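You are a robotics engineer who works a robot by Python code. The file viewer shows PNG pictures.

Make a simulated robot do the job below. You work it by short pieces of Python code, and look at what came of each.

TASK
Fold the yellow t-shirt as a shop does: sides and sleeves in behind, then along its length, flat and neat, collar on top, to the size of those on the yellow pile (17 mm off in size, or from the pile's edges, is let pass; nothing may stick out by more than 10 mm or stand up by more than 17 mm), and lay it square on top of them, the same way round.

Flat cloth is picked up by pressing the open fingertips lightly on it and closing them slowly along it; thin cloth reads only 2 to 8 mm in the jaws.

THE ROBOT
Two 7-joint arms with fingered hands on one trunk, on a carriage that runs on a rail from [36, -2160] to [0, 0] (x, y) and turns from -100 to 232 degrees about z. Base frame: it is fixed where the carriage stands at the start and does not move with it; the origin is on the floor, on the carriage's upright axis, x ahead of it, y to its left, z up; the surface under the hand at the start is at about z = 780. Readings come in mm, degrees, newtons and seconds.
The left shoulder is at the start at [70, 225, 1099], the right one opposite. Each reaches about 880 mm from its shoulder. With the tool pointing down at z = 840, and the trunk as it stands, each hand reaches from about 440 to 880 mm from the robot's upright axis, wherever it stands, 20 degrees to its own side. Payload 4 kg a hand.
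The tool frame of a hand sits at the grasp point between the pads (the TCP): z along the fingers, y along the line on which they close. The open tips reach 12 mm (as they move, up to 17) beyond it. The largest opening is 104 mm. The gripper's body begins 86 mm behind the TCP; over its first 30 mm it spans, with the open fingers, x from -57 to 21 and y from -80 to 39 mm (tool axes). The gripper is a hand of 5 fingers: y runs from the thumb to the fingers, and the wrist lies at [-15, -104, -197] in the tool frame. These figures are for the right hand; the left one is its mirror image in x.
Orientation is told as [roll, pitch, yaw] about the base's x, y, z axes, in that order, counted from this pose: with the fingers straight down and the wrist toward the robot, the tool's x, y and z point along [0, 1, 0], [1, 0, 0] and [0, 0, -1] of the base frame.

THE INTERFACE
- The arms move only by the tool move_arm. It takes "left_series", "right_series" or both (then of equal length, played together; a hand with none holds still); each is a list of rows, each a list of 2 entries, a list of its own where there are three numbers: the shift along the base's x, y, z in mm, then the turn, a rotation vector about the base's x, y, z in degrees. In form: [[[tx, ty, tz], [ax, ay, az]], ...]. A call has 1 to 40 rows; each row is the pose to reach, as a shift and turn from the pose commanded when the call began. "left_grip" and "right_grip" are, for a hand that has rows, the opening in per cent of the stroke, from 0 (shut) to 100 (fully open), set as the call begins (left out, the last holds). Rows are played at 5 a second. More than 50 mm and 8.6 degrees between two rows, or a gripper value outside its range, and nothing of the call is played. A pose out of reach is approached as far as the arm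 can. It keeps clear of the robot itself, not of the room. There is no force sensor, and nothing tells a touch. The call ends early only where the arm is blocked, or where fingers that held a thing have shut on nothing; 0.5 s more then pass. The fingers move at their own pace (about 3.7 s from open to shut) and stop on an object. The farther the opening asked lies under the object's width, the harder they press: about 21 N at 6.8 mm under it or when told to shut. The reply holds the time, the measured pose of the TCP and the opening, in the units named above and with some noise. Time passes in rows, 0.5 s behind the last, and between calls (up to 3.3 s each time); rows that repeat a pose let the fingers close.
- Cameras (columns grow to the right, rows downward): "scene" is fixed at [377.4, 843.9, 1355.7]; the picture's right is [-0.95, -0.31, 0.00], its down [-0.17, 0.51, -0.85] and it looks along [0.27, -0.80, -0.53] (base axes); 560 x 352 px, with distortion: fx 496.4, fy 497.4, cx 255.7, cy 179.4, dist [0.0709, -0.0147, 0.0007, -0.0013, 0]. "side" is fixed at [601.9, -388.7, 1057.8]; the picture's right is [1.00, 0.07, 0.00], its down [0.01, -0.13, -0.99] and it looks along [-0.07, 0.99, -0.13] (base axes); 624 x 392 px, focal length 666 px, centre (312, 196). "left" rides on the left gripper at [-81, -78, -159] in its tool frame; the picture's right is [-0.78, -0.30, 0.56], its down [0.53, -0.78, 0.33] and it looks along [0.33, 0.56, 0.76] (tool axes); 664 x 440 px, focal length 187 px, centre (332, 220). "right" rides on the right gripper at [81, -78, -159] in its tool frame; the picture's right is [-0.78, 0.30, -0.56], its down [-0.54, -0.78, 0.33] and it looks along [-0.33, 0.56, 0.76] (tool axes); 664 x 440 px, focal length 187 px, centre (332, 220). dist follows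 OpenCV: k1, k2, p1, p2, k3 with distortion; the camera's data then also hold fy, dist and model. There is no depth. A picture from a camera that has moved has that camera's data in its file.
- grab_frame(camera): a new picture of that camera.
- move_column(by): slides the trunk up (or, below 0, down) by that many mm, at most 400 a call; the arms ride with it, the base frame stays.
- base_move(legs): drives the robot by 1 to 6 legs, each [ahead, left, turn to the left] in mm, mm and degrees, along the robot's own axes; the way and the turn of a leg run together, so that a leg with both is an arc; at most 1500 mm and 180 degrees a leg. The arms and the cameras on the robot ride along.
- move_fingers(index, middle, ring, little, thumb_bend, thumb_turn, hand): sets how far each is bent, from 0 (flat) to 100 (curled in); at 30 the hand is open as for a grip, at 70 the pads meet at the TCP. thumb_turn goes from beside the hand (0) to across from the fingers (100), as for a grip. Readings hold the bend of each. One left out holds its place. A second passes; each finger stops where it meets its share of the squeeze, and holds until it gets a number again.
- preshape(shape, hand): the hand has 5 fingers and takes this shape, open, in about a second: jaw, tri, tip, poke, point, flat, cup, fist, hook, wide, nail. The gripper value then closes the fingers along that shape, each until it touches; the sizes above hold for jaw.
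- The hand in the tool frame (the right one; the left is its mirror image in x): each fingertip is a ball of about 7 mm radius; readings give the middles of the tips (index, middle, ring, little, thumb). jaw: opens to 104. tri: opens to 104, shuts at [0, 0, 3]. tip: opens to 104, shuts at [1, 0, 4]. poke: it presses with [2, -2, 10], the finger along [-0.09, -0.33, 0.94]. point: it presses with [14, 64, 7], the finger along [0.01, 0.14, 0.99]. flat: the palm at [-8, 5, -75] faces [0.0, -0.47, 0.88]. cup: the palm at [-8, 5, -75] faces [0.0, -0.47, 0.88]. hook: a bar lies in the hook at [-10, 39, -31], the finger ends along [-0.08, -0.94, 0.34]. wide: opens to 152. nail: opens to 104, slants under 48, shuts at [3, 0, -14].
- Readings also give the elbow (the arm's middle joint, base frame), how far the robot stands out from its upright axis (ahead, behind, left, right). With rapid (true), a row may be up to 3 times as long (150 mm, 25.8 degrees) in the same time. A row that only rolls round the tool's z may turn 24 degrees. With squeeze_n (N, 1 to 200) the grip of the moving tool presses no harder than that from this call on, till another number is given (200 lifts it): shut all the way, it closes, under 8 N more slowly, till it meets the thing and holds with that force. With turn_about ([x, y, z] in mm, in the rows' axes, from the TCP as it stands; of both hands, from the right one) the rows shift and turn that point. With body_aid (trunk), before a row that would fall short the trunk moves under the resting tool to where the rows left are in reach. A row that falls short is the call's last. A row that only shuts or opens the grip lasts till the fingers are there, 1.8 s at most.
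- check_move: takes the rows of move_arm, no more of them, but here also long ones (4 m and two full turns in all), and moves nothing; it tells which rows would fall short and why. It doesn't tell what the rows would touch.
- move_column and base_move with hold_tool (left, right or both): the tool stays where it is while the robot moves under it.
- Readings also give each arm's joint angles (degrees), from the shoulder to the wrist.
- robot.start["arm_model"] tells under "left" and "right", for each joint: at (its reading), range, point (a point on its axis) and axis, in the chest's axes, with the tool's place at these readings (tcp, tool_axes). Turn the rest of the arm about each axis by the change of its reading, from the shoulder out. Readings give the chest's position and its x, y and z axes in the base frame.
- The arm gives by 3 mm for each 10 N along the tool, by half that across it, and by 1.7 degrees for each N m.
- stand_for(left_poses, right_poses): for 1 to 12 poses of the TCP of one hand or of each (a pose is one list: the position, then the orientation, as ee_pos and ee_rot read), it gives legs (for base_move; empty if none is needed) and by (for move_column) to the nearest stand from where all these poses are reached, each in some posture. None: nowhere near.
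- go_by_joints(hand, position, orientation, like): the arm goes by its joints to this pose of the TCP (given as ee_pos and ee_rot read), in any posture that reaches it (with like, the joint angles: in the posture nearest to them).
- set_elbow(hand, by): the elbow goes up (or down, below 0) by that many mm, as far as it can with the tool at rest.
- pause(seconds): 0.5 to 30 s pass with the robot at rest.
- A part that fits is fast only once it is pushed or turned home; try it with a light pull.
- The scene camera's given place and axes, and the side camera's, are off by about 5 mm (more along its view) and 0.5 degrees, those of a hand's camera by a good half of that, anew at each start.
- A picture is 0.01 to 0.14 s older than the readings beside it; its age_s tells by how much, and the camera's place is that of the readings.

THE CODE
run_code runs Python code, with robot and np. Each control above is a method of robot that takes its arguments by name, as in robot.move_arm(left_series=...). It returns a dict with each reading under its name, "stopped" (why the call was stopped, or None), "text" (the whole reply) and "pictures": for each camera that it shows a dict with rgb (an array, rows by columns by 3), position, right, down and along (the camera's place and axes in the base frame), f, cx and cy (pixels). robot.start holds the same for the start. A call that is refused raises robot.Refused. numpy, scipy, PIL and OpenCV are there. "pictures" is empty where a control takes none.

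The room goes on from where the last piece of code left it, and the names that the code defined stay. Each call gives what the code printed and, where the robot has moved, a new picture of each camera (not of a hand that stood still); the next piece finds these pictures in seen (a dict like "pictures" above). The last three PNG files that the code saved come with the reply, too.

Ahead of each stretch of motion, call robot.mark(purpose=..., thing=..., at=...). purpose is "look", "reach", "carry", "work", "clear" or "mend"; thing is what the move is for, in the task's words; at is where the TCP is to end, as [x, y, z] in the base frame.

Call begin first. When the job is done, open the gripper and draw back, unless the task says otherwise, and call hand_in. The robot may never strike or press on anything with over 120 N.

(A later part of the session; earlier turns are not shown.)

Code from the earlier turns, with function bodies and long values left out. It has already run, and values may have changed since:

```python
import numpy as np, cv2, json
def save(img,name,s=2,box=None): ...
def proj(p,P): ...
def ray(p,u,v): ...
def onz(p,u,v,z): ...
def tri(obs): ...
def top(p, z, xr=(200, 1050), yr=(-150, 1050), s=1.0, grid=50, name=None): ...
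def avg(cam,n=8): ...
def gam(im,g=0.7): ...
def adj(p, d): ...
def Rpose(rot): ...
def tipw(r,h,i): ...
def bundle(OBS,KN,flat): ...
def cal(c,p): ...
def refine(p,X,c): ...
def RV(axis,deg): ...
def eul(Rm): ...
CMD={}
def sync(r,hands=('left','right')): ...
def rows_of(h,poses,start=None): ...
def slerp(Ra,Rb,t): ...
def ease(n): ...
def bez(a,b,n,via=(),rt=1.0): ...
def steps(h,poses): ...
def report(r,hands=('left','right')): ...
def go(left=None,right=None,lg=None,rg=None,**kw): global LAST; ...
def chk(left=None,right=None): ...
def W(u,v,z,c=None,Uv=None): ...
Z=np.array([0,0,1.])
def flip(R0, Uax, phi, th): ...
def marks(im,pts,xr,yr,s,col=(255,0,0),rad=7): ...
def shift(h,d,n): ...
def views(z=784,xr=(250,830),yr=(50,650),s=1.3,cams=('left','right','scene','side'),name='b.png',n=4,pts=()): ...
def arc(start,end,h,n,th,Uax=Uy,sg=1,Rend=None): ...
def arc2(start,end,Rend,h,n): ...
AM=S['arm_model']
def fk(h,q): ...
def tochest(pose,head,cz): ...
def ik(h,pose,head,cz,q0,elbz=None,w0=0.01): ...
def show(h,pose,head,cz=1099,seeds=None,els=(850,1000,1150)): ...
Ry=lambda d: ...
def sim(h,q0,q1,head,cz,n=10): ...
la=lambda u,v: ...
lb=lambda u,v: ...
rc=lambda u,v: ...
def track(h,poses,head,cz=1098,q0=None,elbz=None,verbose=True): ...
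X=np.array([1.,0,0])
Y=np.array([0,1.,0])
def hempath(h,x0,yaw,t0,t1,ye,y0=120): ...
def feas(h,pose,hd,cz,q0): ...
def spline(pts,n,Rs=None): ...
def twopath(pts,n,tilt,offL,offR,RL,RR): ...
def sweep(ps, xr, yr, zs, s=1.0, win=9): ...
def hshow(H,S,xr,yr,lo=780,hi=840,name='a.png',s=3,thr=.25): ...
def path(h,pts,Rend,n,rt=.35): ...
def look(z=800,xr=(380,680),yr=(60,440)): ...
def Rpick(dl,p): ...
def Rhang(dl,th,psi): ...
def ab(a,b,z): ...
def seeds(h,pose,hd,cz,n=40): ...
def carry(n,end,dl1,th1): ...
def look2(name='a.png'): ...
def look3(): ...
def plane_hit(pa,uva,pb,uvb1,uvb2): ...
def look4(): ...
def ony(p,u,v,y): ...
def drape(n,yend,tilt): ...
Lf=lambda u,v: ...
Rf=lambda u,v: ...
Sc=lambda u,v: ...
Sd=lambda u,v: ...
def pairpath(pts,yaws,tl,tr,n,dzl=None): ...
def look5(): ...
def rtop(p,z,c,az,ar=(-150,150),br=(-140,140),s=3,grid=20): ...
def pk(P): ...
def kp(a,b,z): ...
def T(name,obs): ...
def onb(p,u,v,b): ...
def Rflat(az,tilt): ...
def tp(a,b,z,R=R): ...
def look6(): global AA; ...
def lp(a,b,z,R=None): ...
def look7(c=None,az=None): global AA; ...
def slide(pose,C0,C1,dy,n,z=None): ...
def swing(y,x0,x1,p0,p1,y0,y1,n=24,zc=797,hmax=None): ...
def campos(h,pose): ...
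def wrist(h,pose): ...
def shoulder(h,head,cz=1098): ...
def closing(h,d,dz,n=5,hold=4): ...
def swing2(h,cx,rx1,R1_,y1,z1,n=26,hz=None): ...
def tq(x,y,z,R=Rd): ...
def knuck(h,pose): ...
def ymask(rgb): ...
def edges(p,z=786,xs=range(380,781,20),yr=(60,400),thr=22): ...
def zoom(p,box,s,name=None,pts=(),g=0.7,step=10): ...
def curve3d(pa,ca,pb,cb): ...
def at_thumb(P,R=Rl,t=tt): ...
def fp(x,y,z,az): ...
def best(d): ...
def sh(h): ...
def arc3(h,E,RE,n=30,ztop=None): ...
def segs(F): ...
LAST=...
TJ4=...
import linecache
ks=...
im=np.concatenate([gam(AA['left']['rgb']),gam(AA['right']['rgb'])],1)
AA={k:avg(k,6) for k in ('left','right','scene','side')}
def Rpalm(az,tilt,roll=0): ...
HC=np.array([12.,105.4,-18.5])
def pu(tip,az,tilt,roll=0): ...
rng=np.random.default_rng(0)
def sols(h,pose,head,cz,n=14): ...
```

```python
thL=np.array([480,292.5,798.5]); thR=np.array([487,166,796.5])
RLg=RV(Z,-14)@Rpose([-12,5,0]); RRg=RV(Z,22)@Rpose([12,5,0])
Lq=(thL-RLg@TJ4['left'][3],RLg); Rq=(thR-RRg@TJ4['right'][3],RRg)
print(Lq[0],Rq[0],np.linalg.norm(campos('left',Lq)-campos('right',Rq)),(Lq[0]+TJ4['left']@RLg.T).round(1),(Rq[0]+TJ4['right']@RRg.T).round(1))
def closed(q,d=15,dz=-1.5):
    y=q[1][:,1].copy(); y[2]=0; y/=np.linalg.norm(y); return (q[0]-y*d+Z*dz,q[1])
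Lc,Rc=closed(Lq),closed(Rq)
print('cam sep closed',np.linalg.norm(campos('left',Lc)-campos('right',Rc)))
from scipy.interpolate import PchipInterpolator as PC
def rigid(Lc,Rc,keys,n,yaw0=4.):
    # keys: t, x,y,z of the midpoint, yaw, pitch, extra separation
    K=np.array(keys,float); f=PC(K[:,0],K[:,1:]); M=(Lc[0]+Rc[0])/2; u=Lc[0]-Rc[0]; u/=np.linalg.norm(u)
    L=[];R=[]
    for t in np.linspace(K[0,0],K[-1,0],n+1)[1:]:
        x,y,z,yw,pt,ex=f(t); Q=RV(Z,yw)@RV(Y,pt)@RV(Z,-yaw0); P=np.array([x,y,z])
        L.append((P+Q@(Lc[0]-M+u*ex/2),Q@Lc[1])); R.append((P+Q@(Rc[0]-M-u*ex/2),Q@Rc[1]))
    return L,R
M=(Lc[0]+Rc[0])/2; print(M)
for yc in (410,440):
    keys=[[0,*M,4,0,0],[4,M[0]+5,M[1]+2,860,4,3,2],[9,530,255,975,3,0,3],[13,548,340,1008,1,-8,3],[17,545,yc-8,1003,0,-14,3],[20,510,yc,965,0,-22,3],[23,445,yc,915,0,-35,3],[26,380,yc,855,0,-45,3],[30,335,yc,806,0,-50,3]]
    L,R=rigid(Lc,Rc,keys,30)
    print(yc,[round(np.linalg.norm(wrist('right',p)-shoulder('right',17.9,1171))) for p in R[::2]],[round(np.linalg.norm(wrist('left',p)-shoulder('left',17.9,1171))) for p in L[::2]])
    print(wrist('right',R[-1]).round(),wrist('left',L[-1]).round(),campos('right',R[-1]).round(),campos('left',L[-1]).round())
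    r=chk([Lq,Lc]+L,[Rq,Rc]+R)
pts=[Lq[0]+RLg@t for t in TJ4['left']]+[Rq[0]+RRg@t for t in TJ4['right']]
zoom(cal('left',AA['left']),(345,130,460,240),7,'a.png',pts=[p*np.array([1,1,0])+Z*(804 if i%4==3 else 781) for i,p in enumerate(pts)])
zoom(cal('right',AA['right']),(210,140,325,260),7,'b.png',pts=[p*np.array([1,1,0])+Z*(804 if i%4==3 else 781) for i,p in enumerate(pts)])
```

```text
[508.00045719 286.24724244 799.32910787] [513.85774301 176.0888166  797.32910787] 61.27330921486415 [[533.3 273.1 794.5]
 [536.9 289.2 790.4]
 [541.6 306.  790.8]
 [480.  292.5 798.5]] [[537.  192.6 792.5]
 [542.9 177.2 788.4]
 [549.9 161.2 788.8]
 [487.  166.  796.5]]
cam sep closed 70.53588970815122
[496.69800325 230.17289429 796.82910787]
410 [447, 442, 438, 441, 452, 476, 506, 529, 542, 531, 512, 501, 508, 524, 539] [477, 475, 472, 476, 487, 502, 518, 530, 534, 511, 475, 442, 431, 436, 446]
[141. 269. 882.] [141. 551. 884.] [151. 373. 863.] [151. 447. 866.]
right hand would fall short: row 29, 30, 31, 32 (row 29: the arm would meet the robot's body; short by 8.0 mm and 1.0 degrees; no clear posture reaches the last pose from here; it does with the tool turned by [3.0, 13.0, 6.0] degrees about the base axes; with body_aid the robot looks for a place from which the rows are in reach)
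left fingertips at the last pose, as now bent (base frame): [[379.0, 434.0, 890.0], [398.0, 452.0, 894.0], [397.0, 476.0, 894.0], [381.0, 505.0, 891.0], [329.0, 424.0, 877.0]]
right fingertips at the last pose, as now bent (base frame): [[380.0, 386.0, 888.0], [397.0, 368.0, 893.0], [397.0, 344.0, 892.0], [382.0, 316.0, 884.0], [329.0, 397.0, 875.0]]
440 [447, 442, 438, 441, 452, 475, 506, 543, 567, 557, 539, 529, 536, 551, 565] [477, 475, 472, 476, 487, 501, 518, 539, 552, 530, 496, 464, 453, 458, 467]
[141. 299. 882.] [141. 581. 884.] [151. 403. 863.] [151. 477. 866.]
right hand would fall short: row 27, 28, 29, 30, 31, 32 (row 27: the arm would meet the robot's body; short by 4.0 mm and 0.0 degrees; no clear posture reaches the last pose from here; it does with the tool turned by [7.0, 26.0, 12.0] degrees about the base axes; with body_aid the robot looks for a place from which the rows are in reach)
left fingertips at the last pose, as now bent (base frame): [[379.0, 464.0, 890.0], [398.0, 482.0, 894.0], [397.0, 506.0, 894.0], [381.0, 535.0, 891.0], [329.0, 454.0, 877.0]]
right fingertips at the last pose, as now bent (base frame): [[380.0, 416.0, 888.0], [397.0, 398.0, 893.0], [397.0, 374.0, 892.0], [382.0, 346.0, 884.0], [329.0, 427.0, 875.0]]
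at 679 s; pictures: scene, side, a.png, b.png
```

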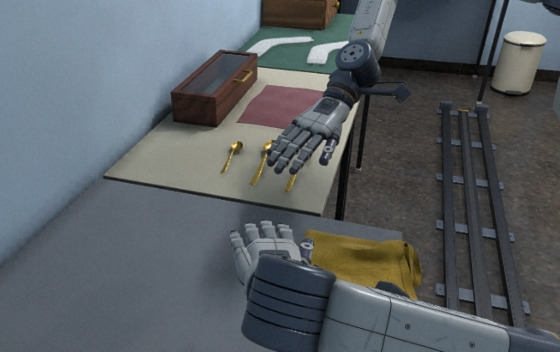

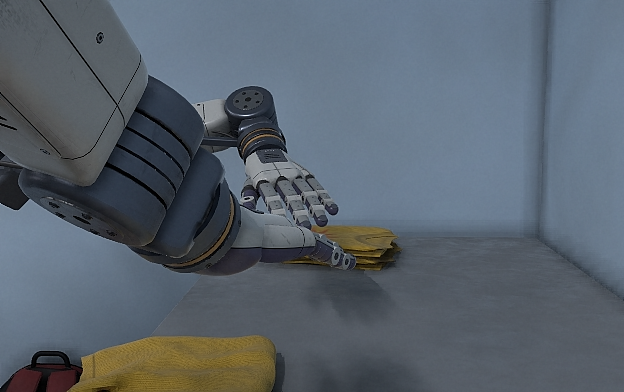

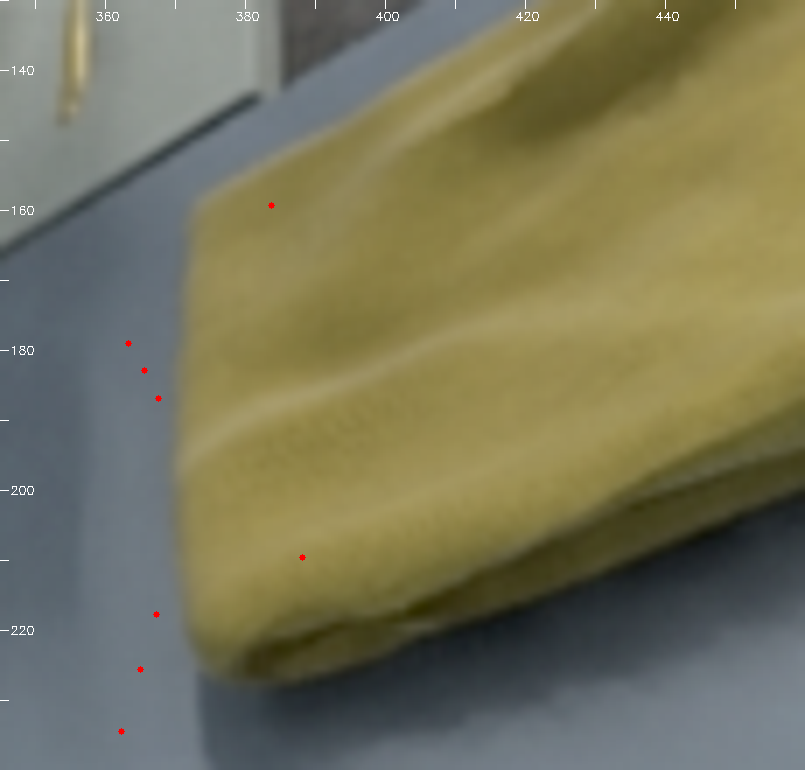

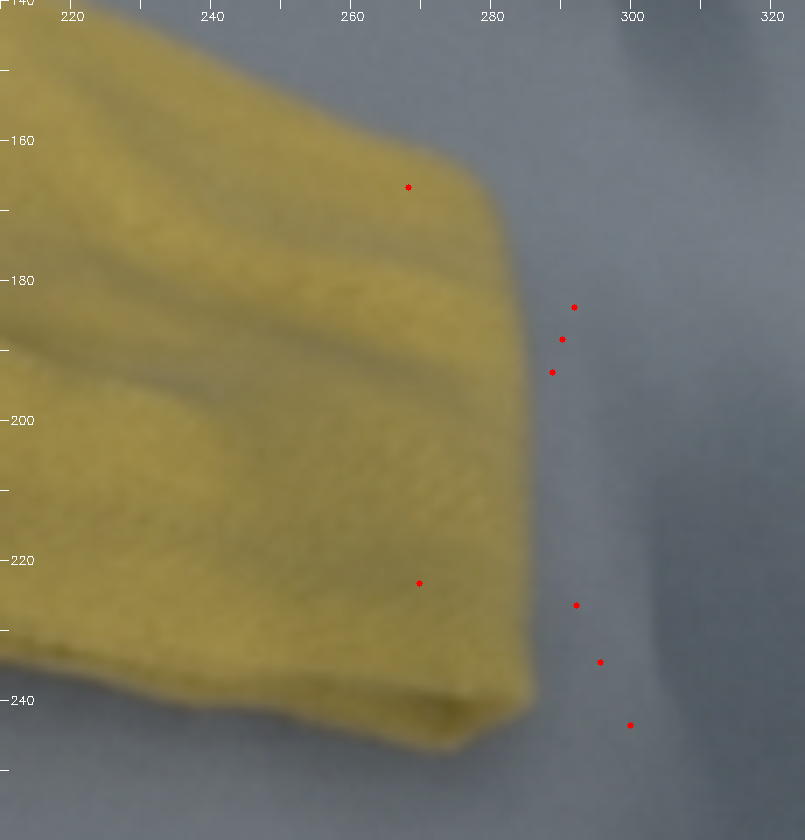

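```python
def fkeys(M,xe,yc,pe):
    return [[0,*M,4,0,0],[4,M[0]+12,M[1]+2,860,4,3,2],[9,xe+175,255,972,3,0,3],[13,xe+208,M[1]+0.55*(yc-M[1]),1008,1,-6,3],[17,xe+208,yc-8,1003,0,-10,3],[20,xe+175,yc,965,0,-0.48*pe,3],[23,xe+110,yc,915,0,-0.75*pe,3],[26,xe+45,yc,855,0,-0.93*pe,3],[30,xe,yc,806,0,-pe,3]]
for xe,yc,pe in ((400,410,42),(420,420,45),(385,400,38)):
    L,R=rigid(Lc,Rc,fkeys(M,xe,yc,pe),30)
    print(xe,yc,pe,max(round(np.linalg.norm(wrist('right',p)-shoulder('right',17.9,1171))) for p in R),max(round(np.linalg.norm(wrist('left',p)-shoulder('left',17.9,1171))) for p in L))
    out=[(L[-1][0]+np.array([-25,10,25]),L[-1][1])],[(R[-1][0]+np.array([-25,-10,25]),R[-1][1])]
    r=chk([Lq,Lc]+L+out[0],[Rq,Rc]+R+out[1])
```

```text
400 410 42 587 598
every row is in reach
left fingertips at the last pose, as now bent (base frame): [[430.0, 444.0, 908.0], [449.0, 462.0, 909.0], [448.0, 486.0, 910.0], [432.0, 515.0, 909.0], [379.0, 434.0, 902.0]]
right fingertips at the last pose, as now bent (base frame): [[431.0, 376.0, 906.0], [448.0, 358.0, 908.0], [448.0, 334.0, 908.0], [432.0, 306.0, 902.0], [378.0, 387.0, 900.0]]
420 420 45 608 620
every row is in reach
left fingertips at the last pose, as now bent (base frame): [[446.0, 454.0, 910.0], [465.0, 472.0, 913.0], [464.0, 496.0, 913.0], [448.0, 525.0, 911.0], [395.0, 444.0, 902.0]]
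right fingertips at the last pose, as now bent (base frame): [[447.0, 386.0, 909.0], [464.0, 368.0, 912.0], [464.0, 344.0, 911.0], [448.0, 316.0, 905.0], [395.0, 397.0, 900.0]]
385 400 38 570 580
every row is in reach
left fingertips at the last pose, as now bent (base frame): [[420.0, 434.0, 904.0], [439.0, 452.0, 904.0], [438.0, 476.0, 904.0], [422.0, 505.0, 904.0], [369.0, 424.0, 902.0]]
right fingertips at the last pose, as now bent (base frame): [[421.0, 366.0, 902.0], [439.0, 348.0, 903.0], [438.0, 324.0, 902.0], [422.0, 296.0, 898.0], [368.0, 377.0, 900.0]]
at 679 s; pictures: scene, side
```

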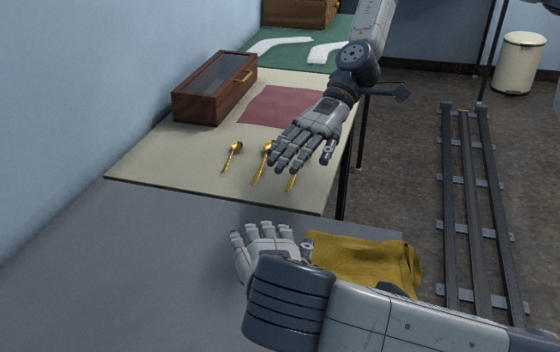

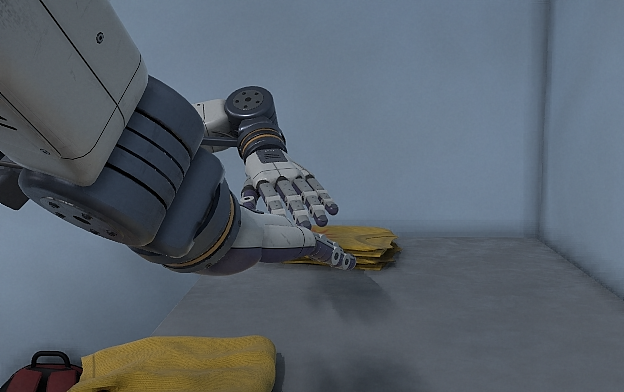

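```python
robot.mark(purpose='reach',thing='nose corners of the folded yellow t-shirt',at=[float(v) for v in Rq[0].round()])
robot.preshape(shape='jaw',hand='left'); r=robot.preshape(shape='jaw',hand='right'); LAST=r
left=bez(CMD['left'],Lq,16,via=[np.array([505,330,880.]),Lq[0]+np.array([0,0,55.])],rt=0.85); right=bez(CMD['right'],Rq,16,via=[np.array([515,140,880.]),Rq[0]+np.array([0,0,55.])],rt=0.85)
dm=min(np.linalg.norm(campos('left',a)-campos('right',b)) for a,b in zip(left,right)); print(dm)
r=chk(left,right)
if 'every row is in reach' in r['text'] and dm>58:
    r=go(left,right,lg=40,rg=40)
    AA={k:avg(k,3) for k in ('left','right','scene','side')}
    save(np.concatenate([gam(AA['left']['rgb'])[120:380,200:500],gam(AA['right']['rgb'])[120:380,164:464]],1),'c.png',s=2.6)
    zoom(AA['side'],(100,270,380,392),4,'b.png')
```

```text
61.273309214864064
every row is in reach
left fingertips at the last pose, as now bent (base frame): [[563.0, 265.0, 793.0], [567.0, 281.0, 789.0], [572.0, 298.0, 789.0], [576.0, 316.0, 804.0], [450.0, 300.0, 804.0]]
right fingertips at the last pose, as now bent (base frame): [[566.0, 204.0, 793.0], [573.0, 189.0, 787.0], [580.0, 174.0, 788.0], [586.0, 155.0, 804.0], [461.0, 160.0, 801.0]]
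["left joints allow a turn about the tool's z of: [110.0, -170.0]", "right joints allow a turn about the tool's z of: [130.0, -360.0]"]
t 685.1 stopped None chest z 1169.3
left [508.9 285.7 799.8] [-12.0, 4.8, -14.1] err [ 0.9 -0.5  0.5] [-0.  -0.2 -0.1] open 43.4 bend [55.0, 54.0, 54.0, 54.0, 52.0, 100.0]
   tips [[532.8, 273.4, 794.7], [537.8, 289.3, 792.2], [542.1, 304.3, 792.4], [481.4, 292.4, 799.3]] joints [40.7, 33.1, -46.5, 91.7, 56.4, -66.2, 10.9] elbow [136.0, 463.0, 956.0]
right [514.1 176.2 799.2] [12.0, 4.6, 22.2] err [0.2 0.1 1.9] [ 0.2 -0.4  0.2] open 41.6 bend [54.0, 54.0, 54.0, 54.0, 54.0, 100.0]
   tips [[536.2, 192.5, 794.2], [543.8, 176.4, 790.3], [550.1, 161.7, 791.7], [487.2, 166.4, 798.8]] joints [93.7, 17.1, -125.6, 99.0, 45.0, -45.4, 109.9] elbow [476.0, -171.0, 1179.0]
at 685 s; pictures: scene, right, left, side, c.png, b.png
```

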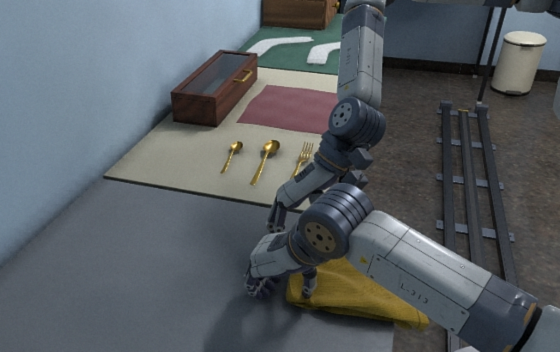

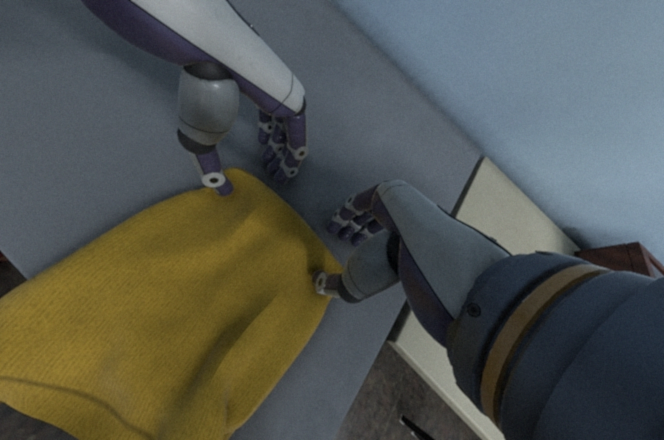

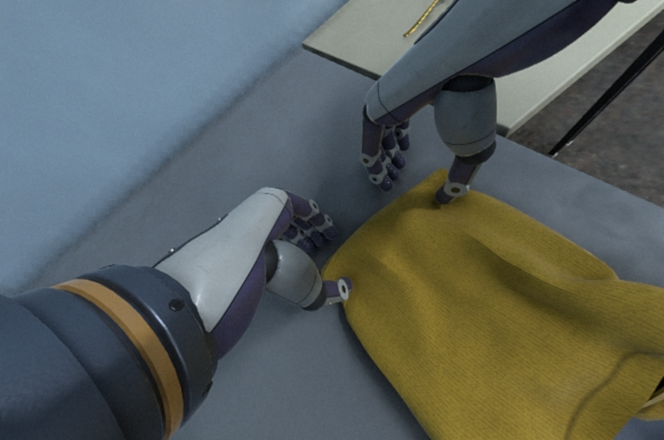

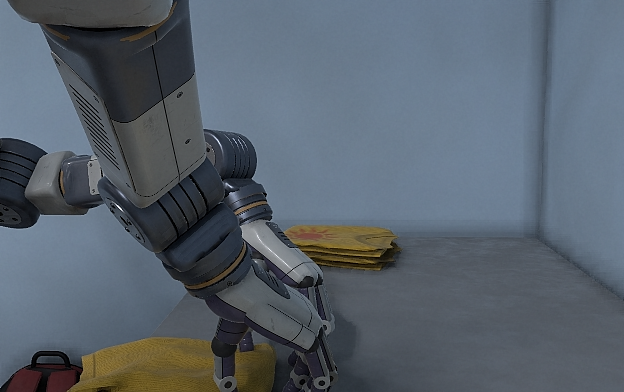

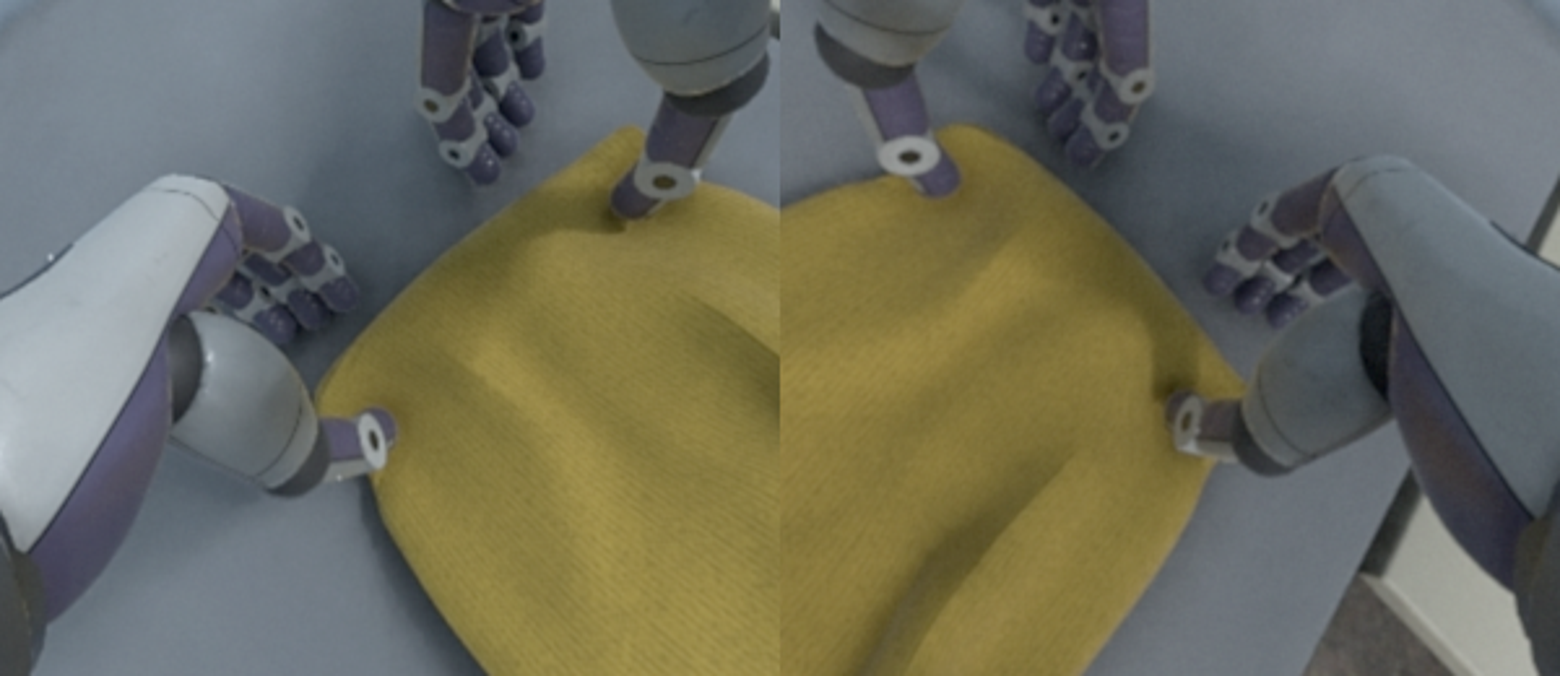

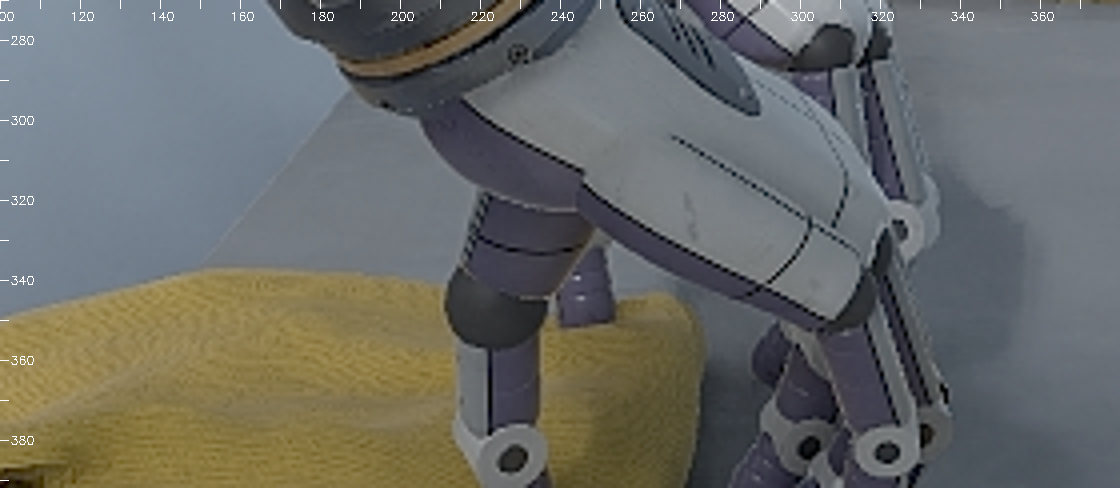

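```python
robot.mark(purpose='work',thing='pinch the nose corners of the folded yellow t-shirt',at=[499,170,796])
r=go(closing('left',17,-2.5,n=6,hold=5),closing('right',17,-1.5,n=6,hold=5),lg=0,rg=0)
AA={k:avg(k,3) for k in ('left','right','scene','side')}
save(np.concatenate([gam(AA['left']['rgb'])[120:380,200:500],gam(AA['right']['rgb'])[120:380,164:464]],1),'c.png',s=2.6)
zoom(AA['side'],(100,270,380,392),4,'b.png')
```

```text
["left joints allow a turn about the tool's z of: [130.0, -170.0]", "right joints allow a turn about the tool's z of: [120.0, -360.0]"]
t 688.0 stopped None chest z 1169.2
left [492.3 288.9 799.7] [-12.1, 4.7, -14.2] err [ 0.8 -1.5  2.9] [-0.2 -0.3 -0.2] open 0.0 bend [67.0, 70.0, 72.0, 72.0, 70.0, 100.0]
   tips [[496.5, 280.7, 795.4], [499.5, 298.0, 791.7], [497.8, 315.4, 794.4], [481.8, 290.8, 796.8]] joints [38.8, 35.5, -45.9, 95.1, 56.6, -66.0, 11.7] elbow [121.0, 471.0, 956.0]
right [498.3 170.1 799.1] [12.2, 4.6, 22.2] err [0.2 0.4 3.3] [ 0.3 -0.3  0.2] open 0.0 bend [67.0, 70.0, 72.0, 72.0, 70.0, 100.0]
   tips [[502.5, 179.3, 795.2], [507.5, 162.9, 791.2], [506.9, 144.3, 792.2], [488.4, 167.7, 795.9]] joints [93.2, 18.2, -125.1, 102.4, 42.6, -47.7, 112.1] elbow [476.0, -178.0, 1176.0]
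at 689 s; pictures: scene, right, left, side, c.png, b.png
```

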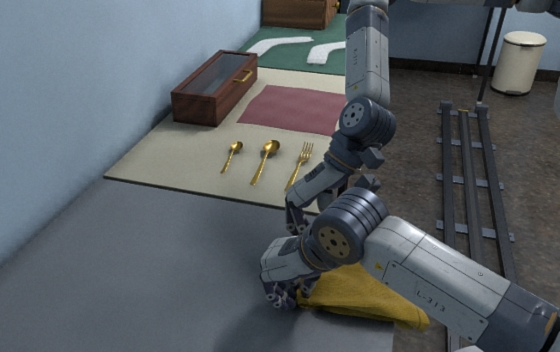

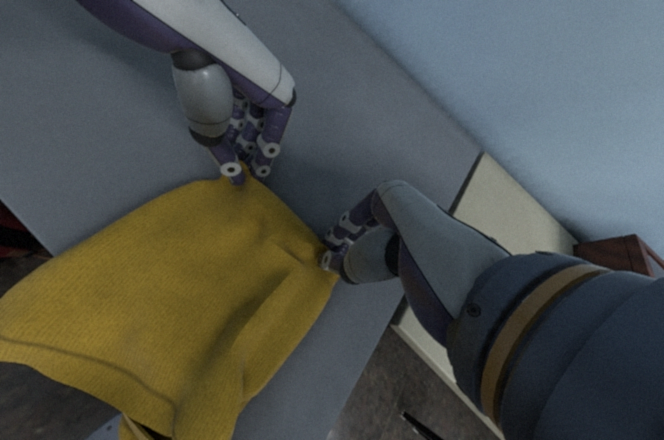

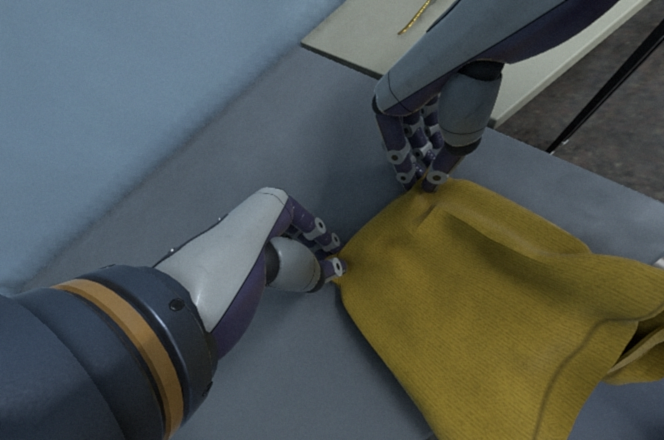

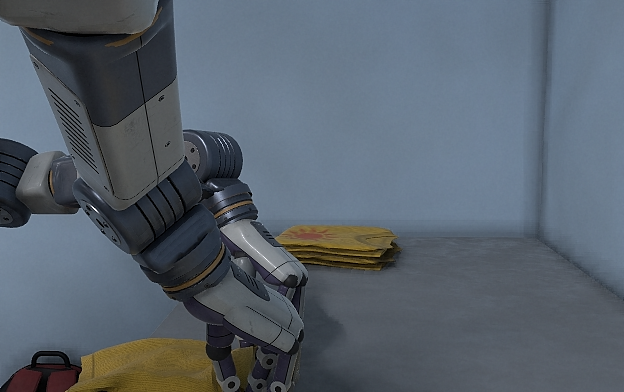

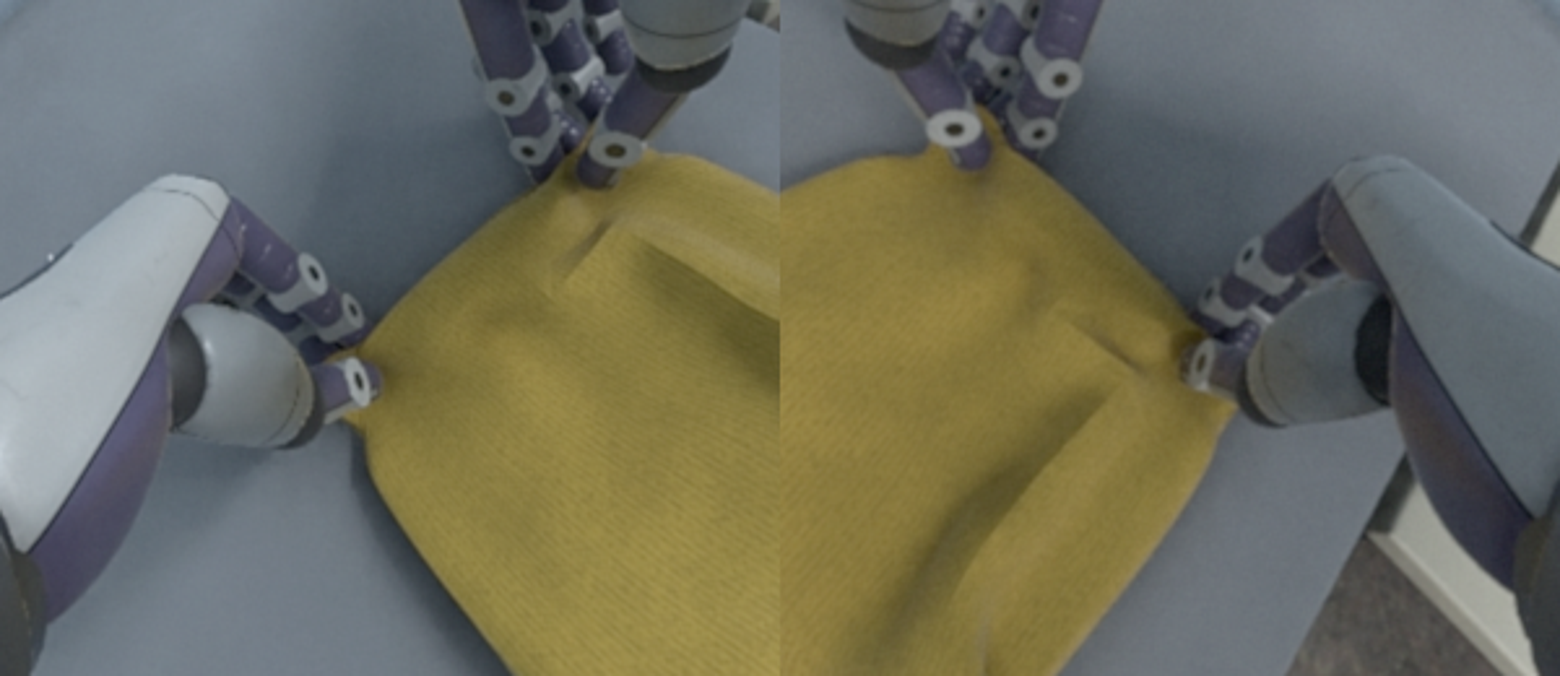

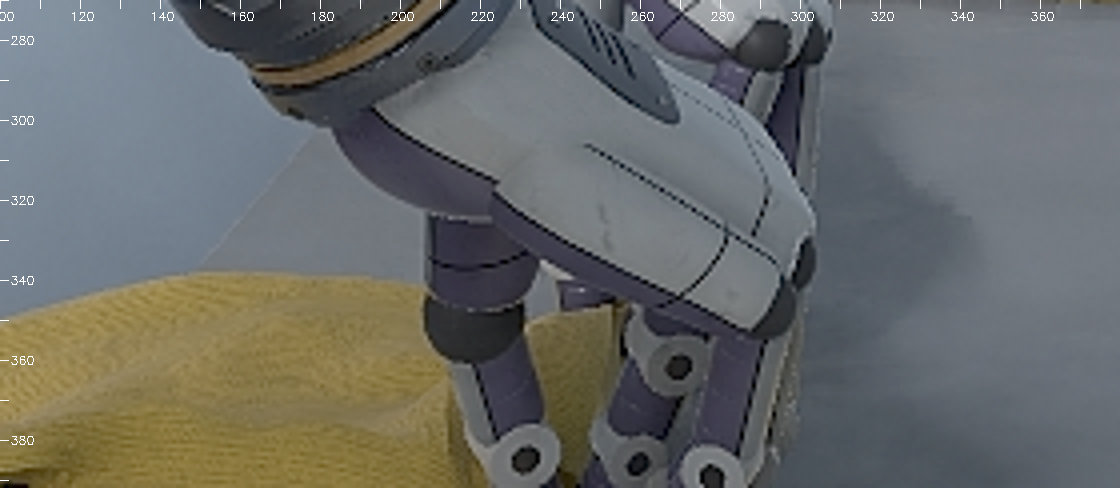

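```python
Lc,Rc=CMD['left'],CMD['right']; M=(Lc[0]+Rc[0])/2
keys=[[0,*M,4,0,0],[2,M[0]+2,M[1],M[2]+18,4,1,0.5],[5,M[0]+14,M[1]+2,860,4,3,2],[7,M[0]+28,M[1]+4,890,4,3,2.5]]
L,R=rigid(Lc,Rc,keys,7)
robot.mark(purpose='work',thing='turn the folded yellow t-shirt over, print up',at=[400,350,806])
r=go(L,R)
AA={k:avg(k,2) for k in ('left','right','scene','side')}
save(np.concatenate([gam(AA['left']['rgb'])[120:440,200:600],gam(AA['right']['rgb'])[120:440,64:464]],1),'c.png',s=2)
zoom(AA['side'],(60,220,380,392),4,'b.png')
zoom(AA['scene'],(220,180,440,340),5,'a.png')
```

```text
["left joints allow a turn about the tool's z of: [100.0, -160.0]", "right joints allow a turn about the tool's z of: [140.0, -30.0]"]
t 690.6 stopped None chest z 1171.2
left [520.4 294.9 890.6] [-13.1, 7.5, -14.2] err [ 0.9 -0.7  0.1] [-0.2 -0.3 -0.1] open 0.0 bend [66.0, 70.0, 72.0, 72.0, 70.0, 100.0]
   tips [[524.4, 286.7, 886.1], [527.2, 303.9, 882.2], [525.6, 321.4, 884.9], [509.9, 295.4, 888.2]] joints [50.4, 32.5, -44.0, 92.1, 62.6, -78.4, 13.5] elbow [169.0, 471.0, 995.0]
right [526.3 173.4 891.1] [13.1, 7.5, 22.3] err [0.2 0.9 1.6] [ 0.3 -0.3  0.2] open 0.0 bend [66.0, 70.0, 72.0, 72.0, 70.0, 100.0]
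   tips [[530.3, 182.6, 886.9], [535.1, 166.1, 882.8], [534.6, 147.6, 883.9], [517.5, 171.1, 889.7]] joints [105.2, 20.3, -123.0, 101.7, 64.7, -44.7, 97.3] elbow [468.0, -193.0, 1246.0]
at 691 s; pictures: scene, right, left, side, c.png, b.png, a.png
```

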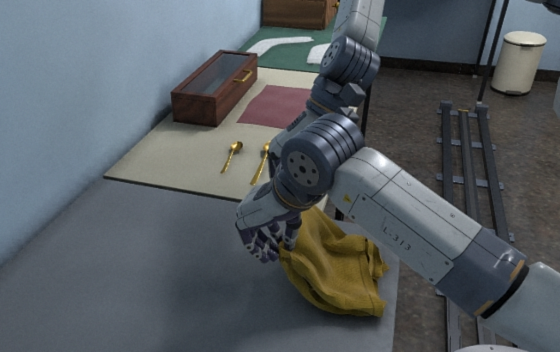

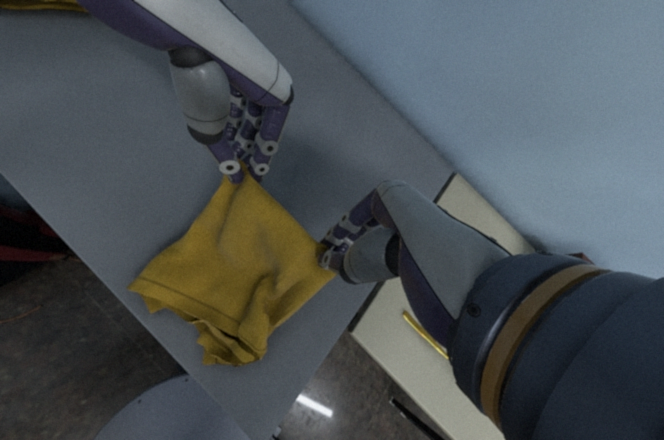

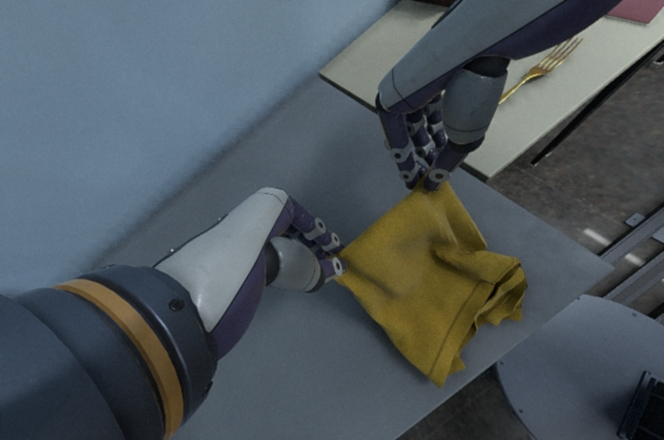

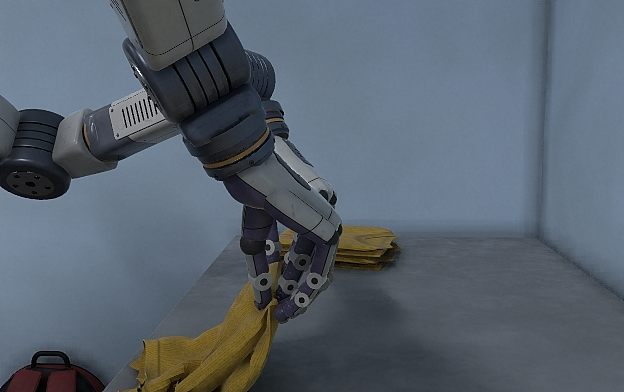

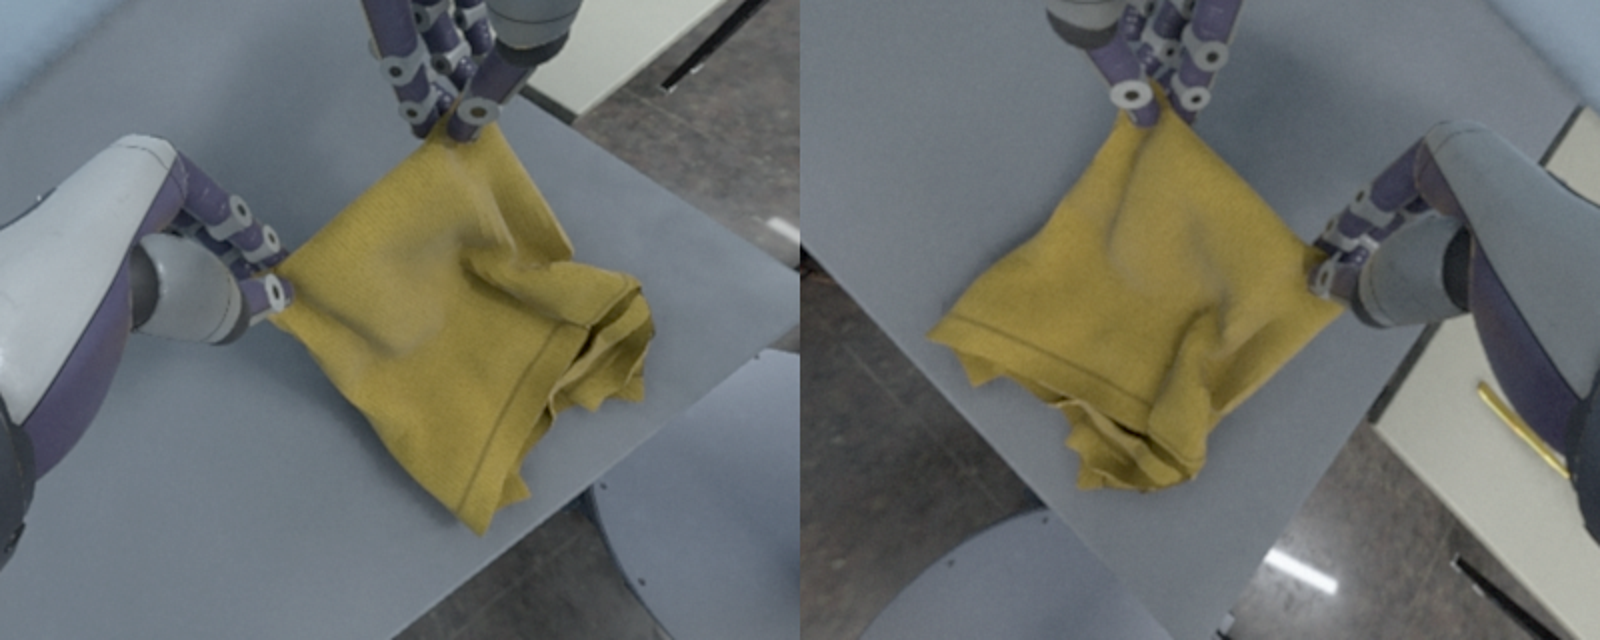

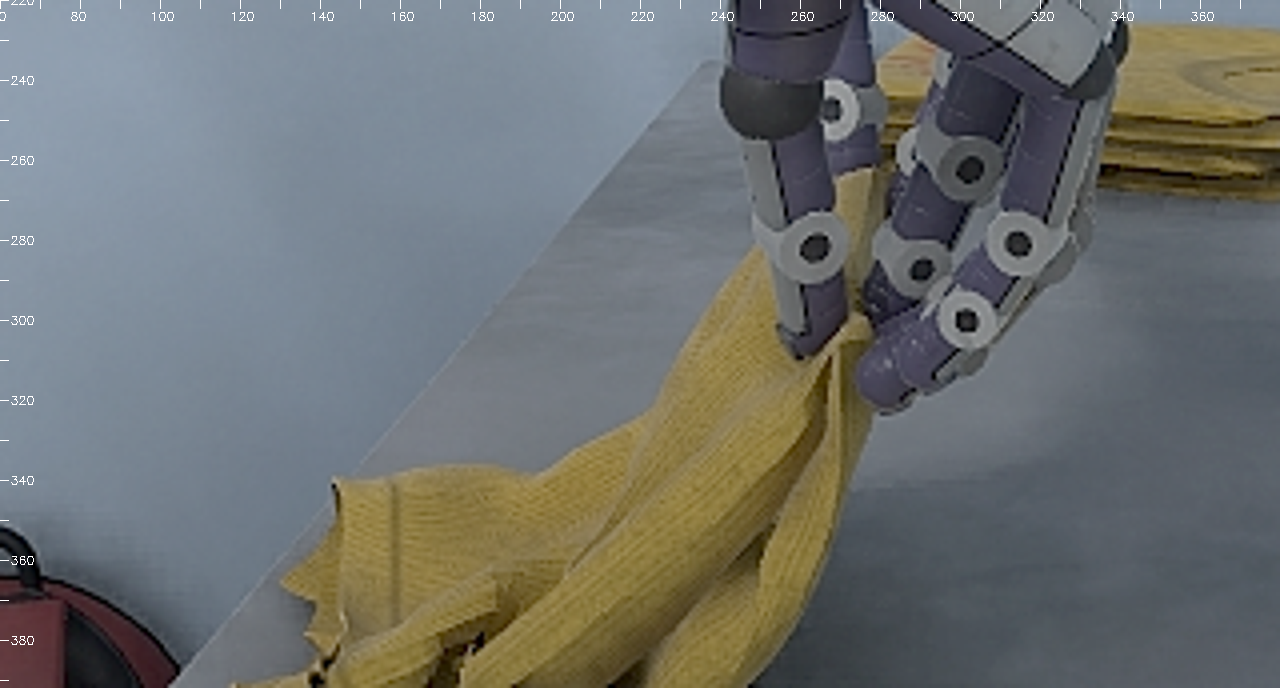

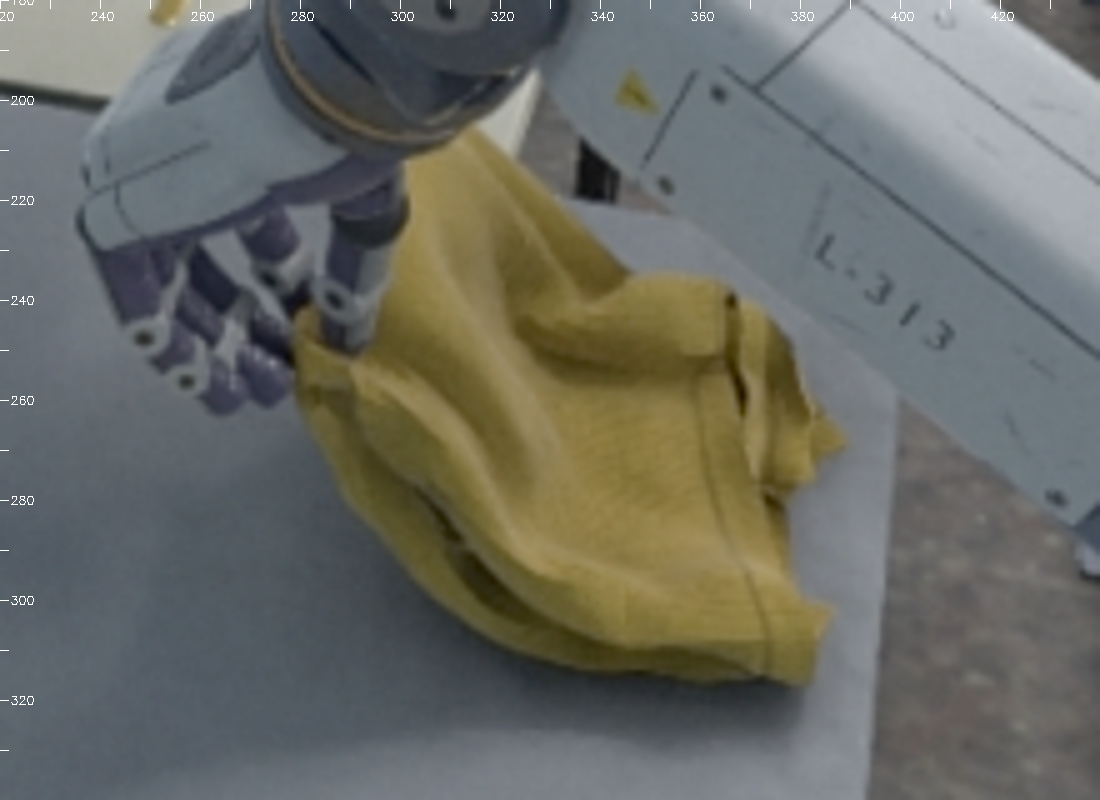

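```python
keys=[[0,M[0]+28,M[1]+4,890,4,3,2.5],[4,570,250,975,3,0,3],[8,605,320,1012,1.5,-5,3],[14,612,410,1010,0,-8,3]]
L,R=rigid(Lc,Rc,keys,14)
r=chk(L,R)
if 'every row is in reach' in r['text']:
    r=go(L,R)
    AA={k:avg(k,2) for k in ('left','right','scene','side')}
    save(np.concatenate([gam(AA['left']['rgb'])[120:440,200:600],gam(AA['right']['rgb'])[120:440,64:464]],1),'c.png',s=2)
    zoom(AA['side'],(240,130,480,350),4,'b.png')
    zoom(AA['scene'],(60,90,300,310),4,'a.png')
```

```text
every row is in reach
left fingertips at the last pose, as now bent (base frame): [[618.0, 463.0, 1007.0], [622.0, 480.0, 1004.0], [622.0, 498.0, 1006.0], [628.0, 513.0, 1016.0], [603.0, 473.0, 1007.0]]
right fingertips at the last pose, as now bent (base frame): [[616.0, 357.0, 1007.0], [620.0, 341.0, 1004.0], [619.0, 322.0, 1005.0], [626.0, 308.0, 1015.0], [602.0, 347.0, 1006.0]]
["left joints allow a turn about the tool's z of: [20.0, -120.0]", "right joints allow a turn about the tool's z of: [30.0, -80.0]"]
t 693.9 stopped None chest z 1171.6
left [ 613.2  471.9 1010.6] [-9.7, -2.7, -18.0] err [ 0.3 -0.  -0. ] [-0.2 -0.  -0.1] open 0.0 bend [66.0, 70.0, 72.0, 72.0, 70.0, 100.0]
   tips [[617.4, 463.4, 1006.8], [622.0, 480.5, 1003.7], [621.2, 498.0, 1006.3], [604.3, 473.0, 1007.2]] joints [71.8, 29.4, -35.6, 51.8, 73.1, -80.0, -24.2] elbow [227.0, 475.0, 1093.0]
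right [ 610.4  349.4 1010.3] [9.2, -2.6, 18.1] err [-0.7  1.3  0.9] [-0.3 -0.1  0.1] open 0.0 bend [66.0, 70.0, 72.0, 72.0, 70.0, 100.0]
   tips [[615.8, 358.3, 1007.0], [620.0, 341.5, 1003.7], [618.0, 323.0, 1004.7], [601.8, 347.7, 1007.2]] joints [102.1, -6.4, -106.9, 56.8, 75.2, -57.6, 75.4] elbow [432.0, -37.0, 1237.0]
at 695 s; pictures: scene, right, left, side, c.png, b.png, a.png
```

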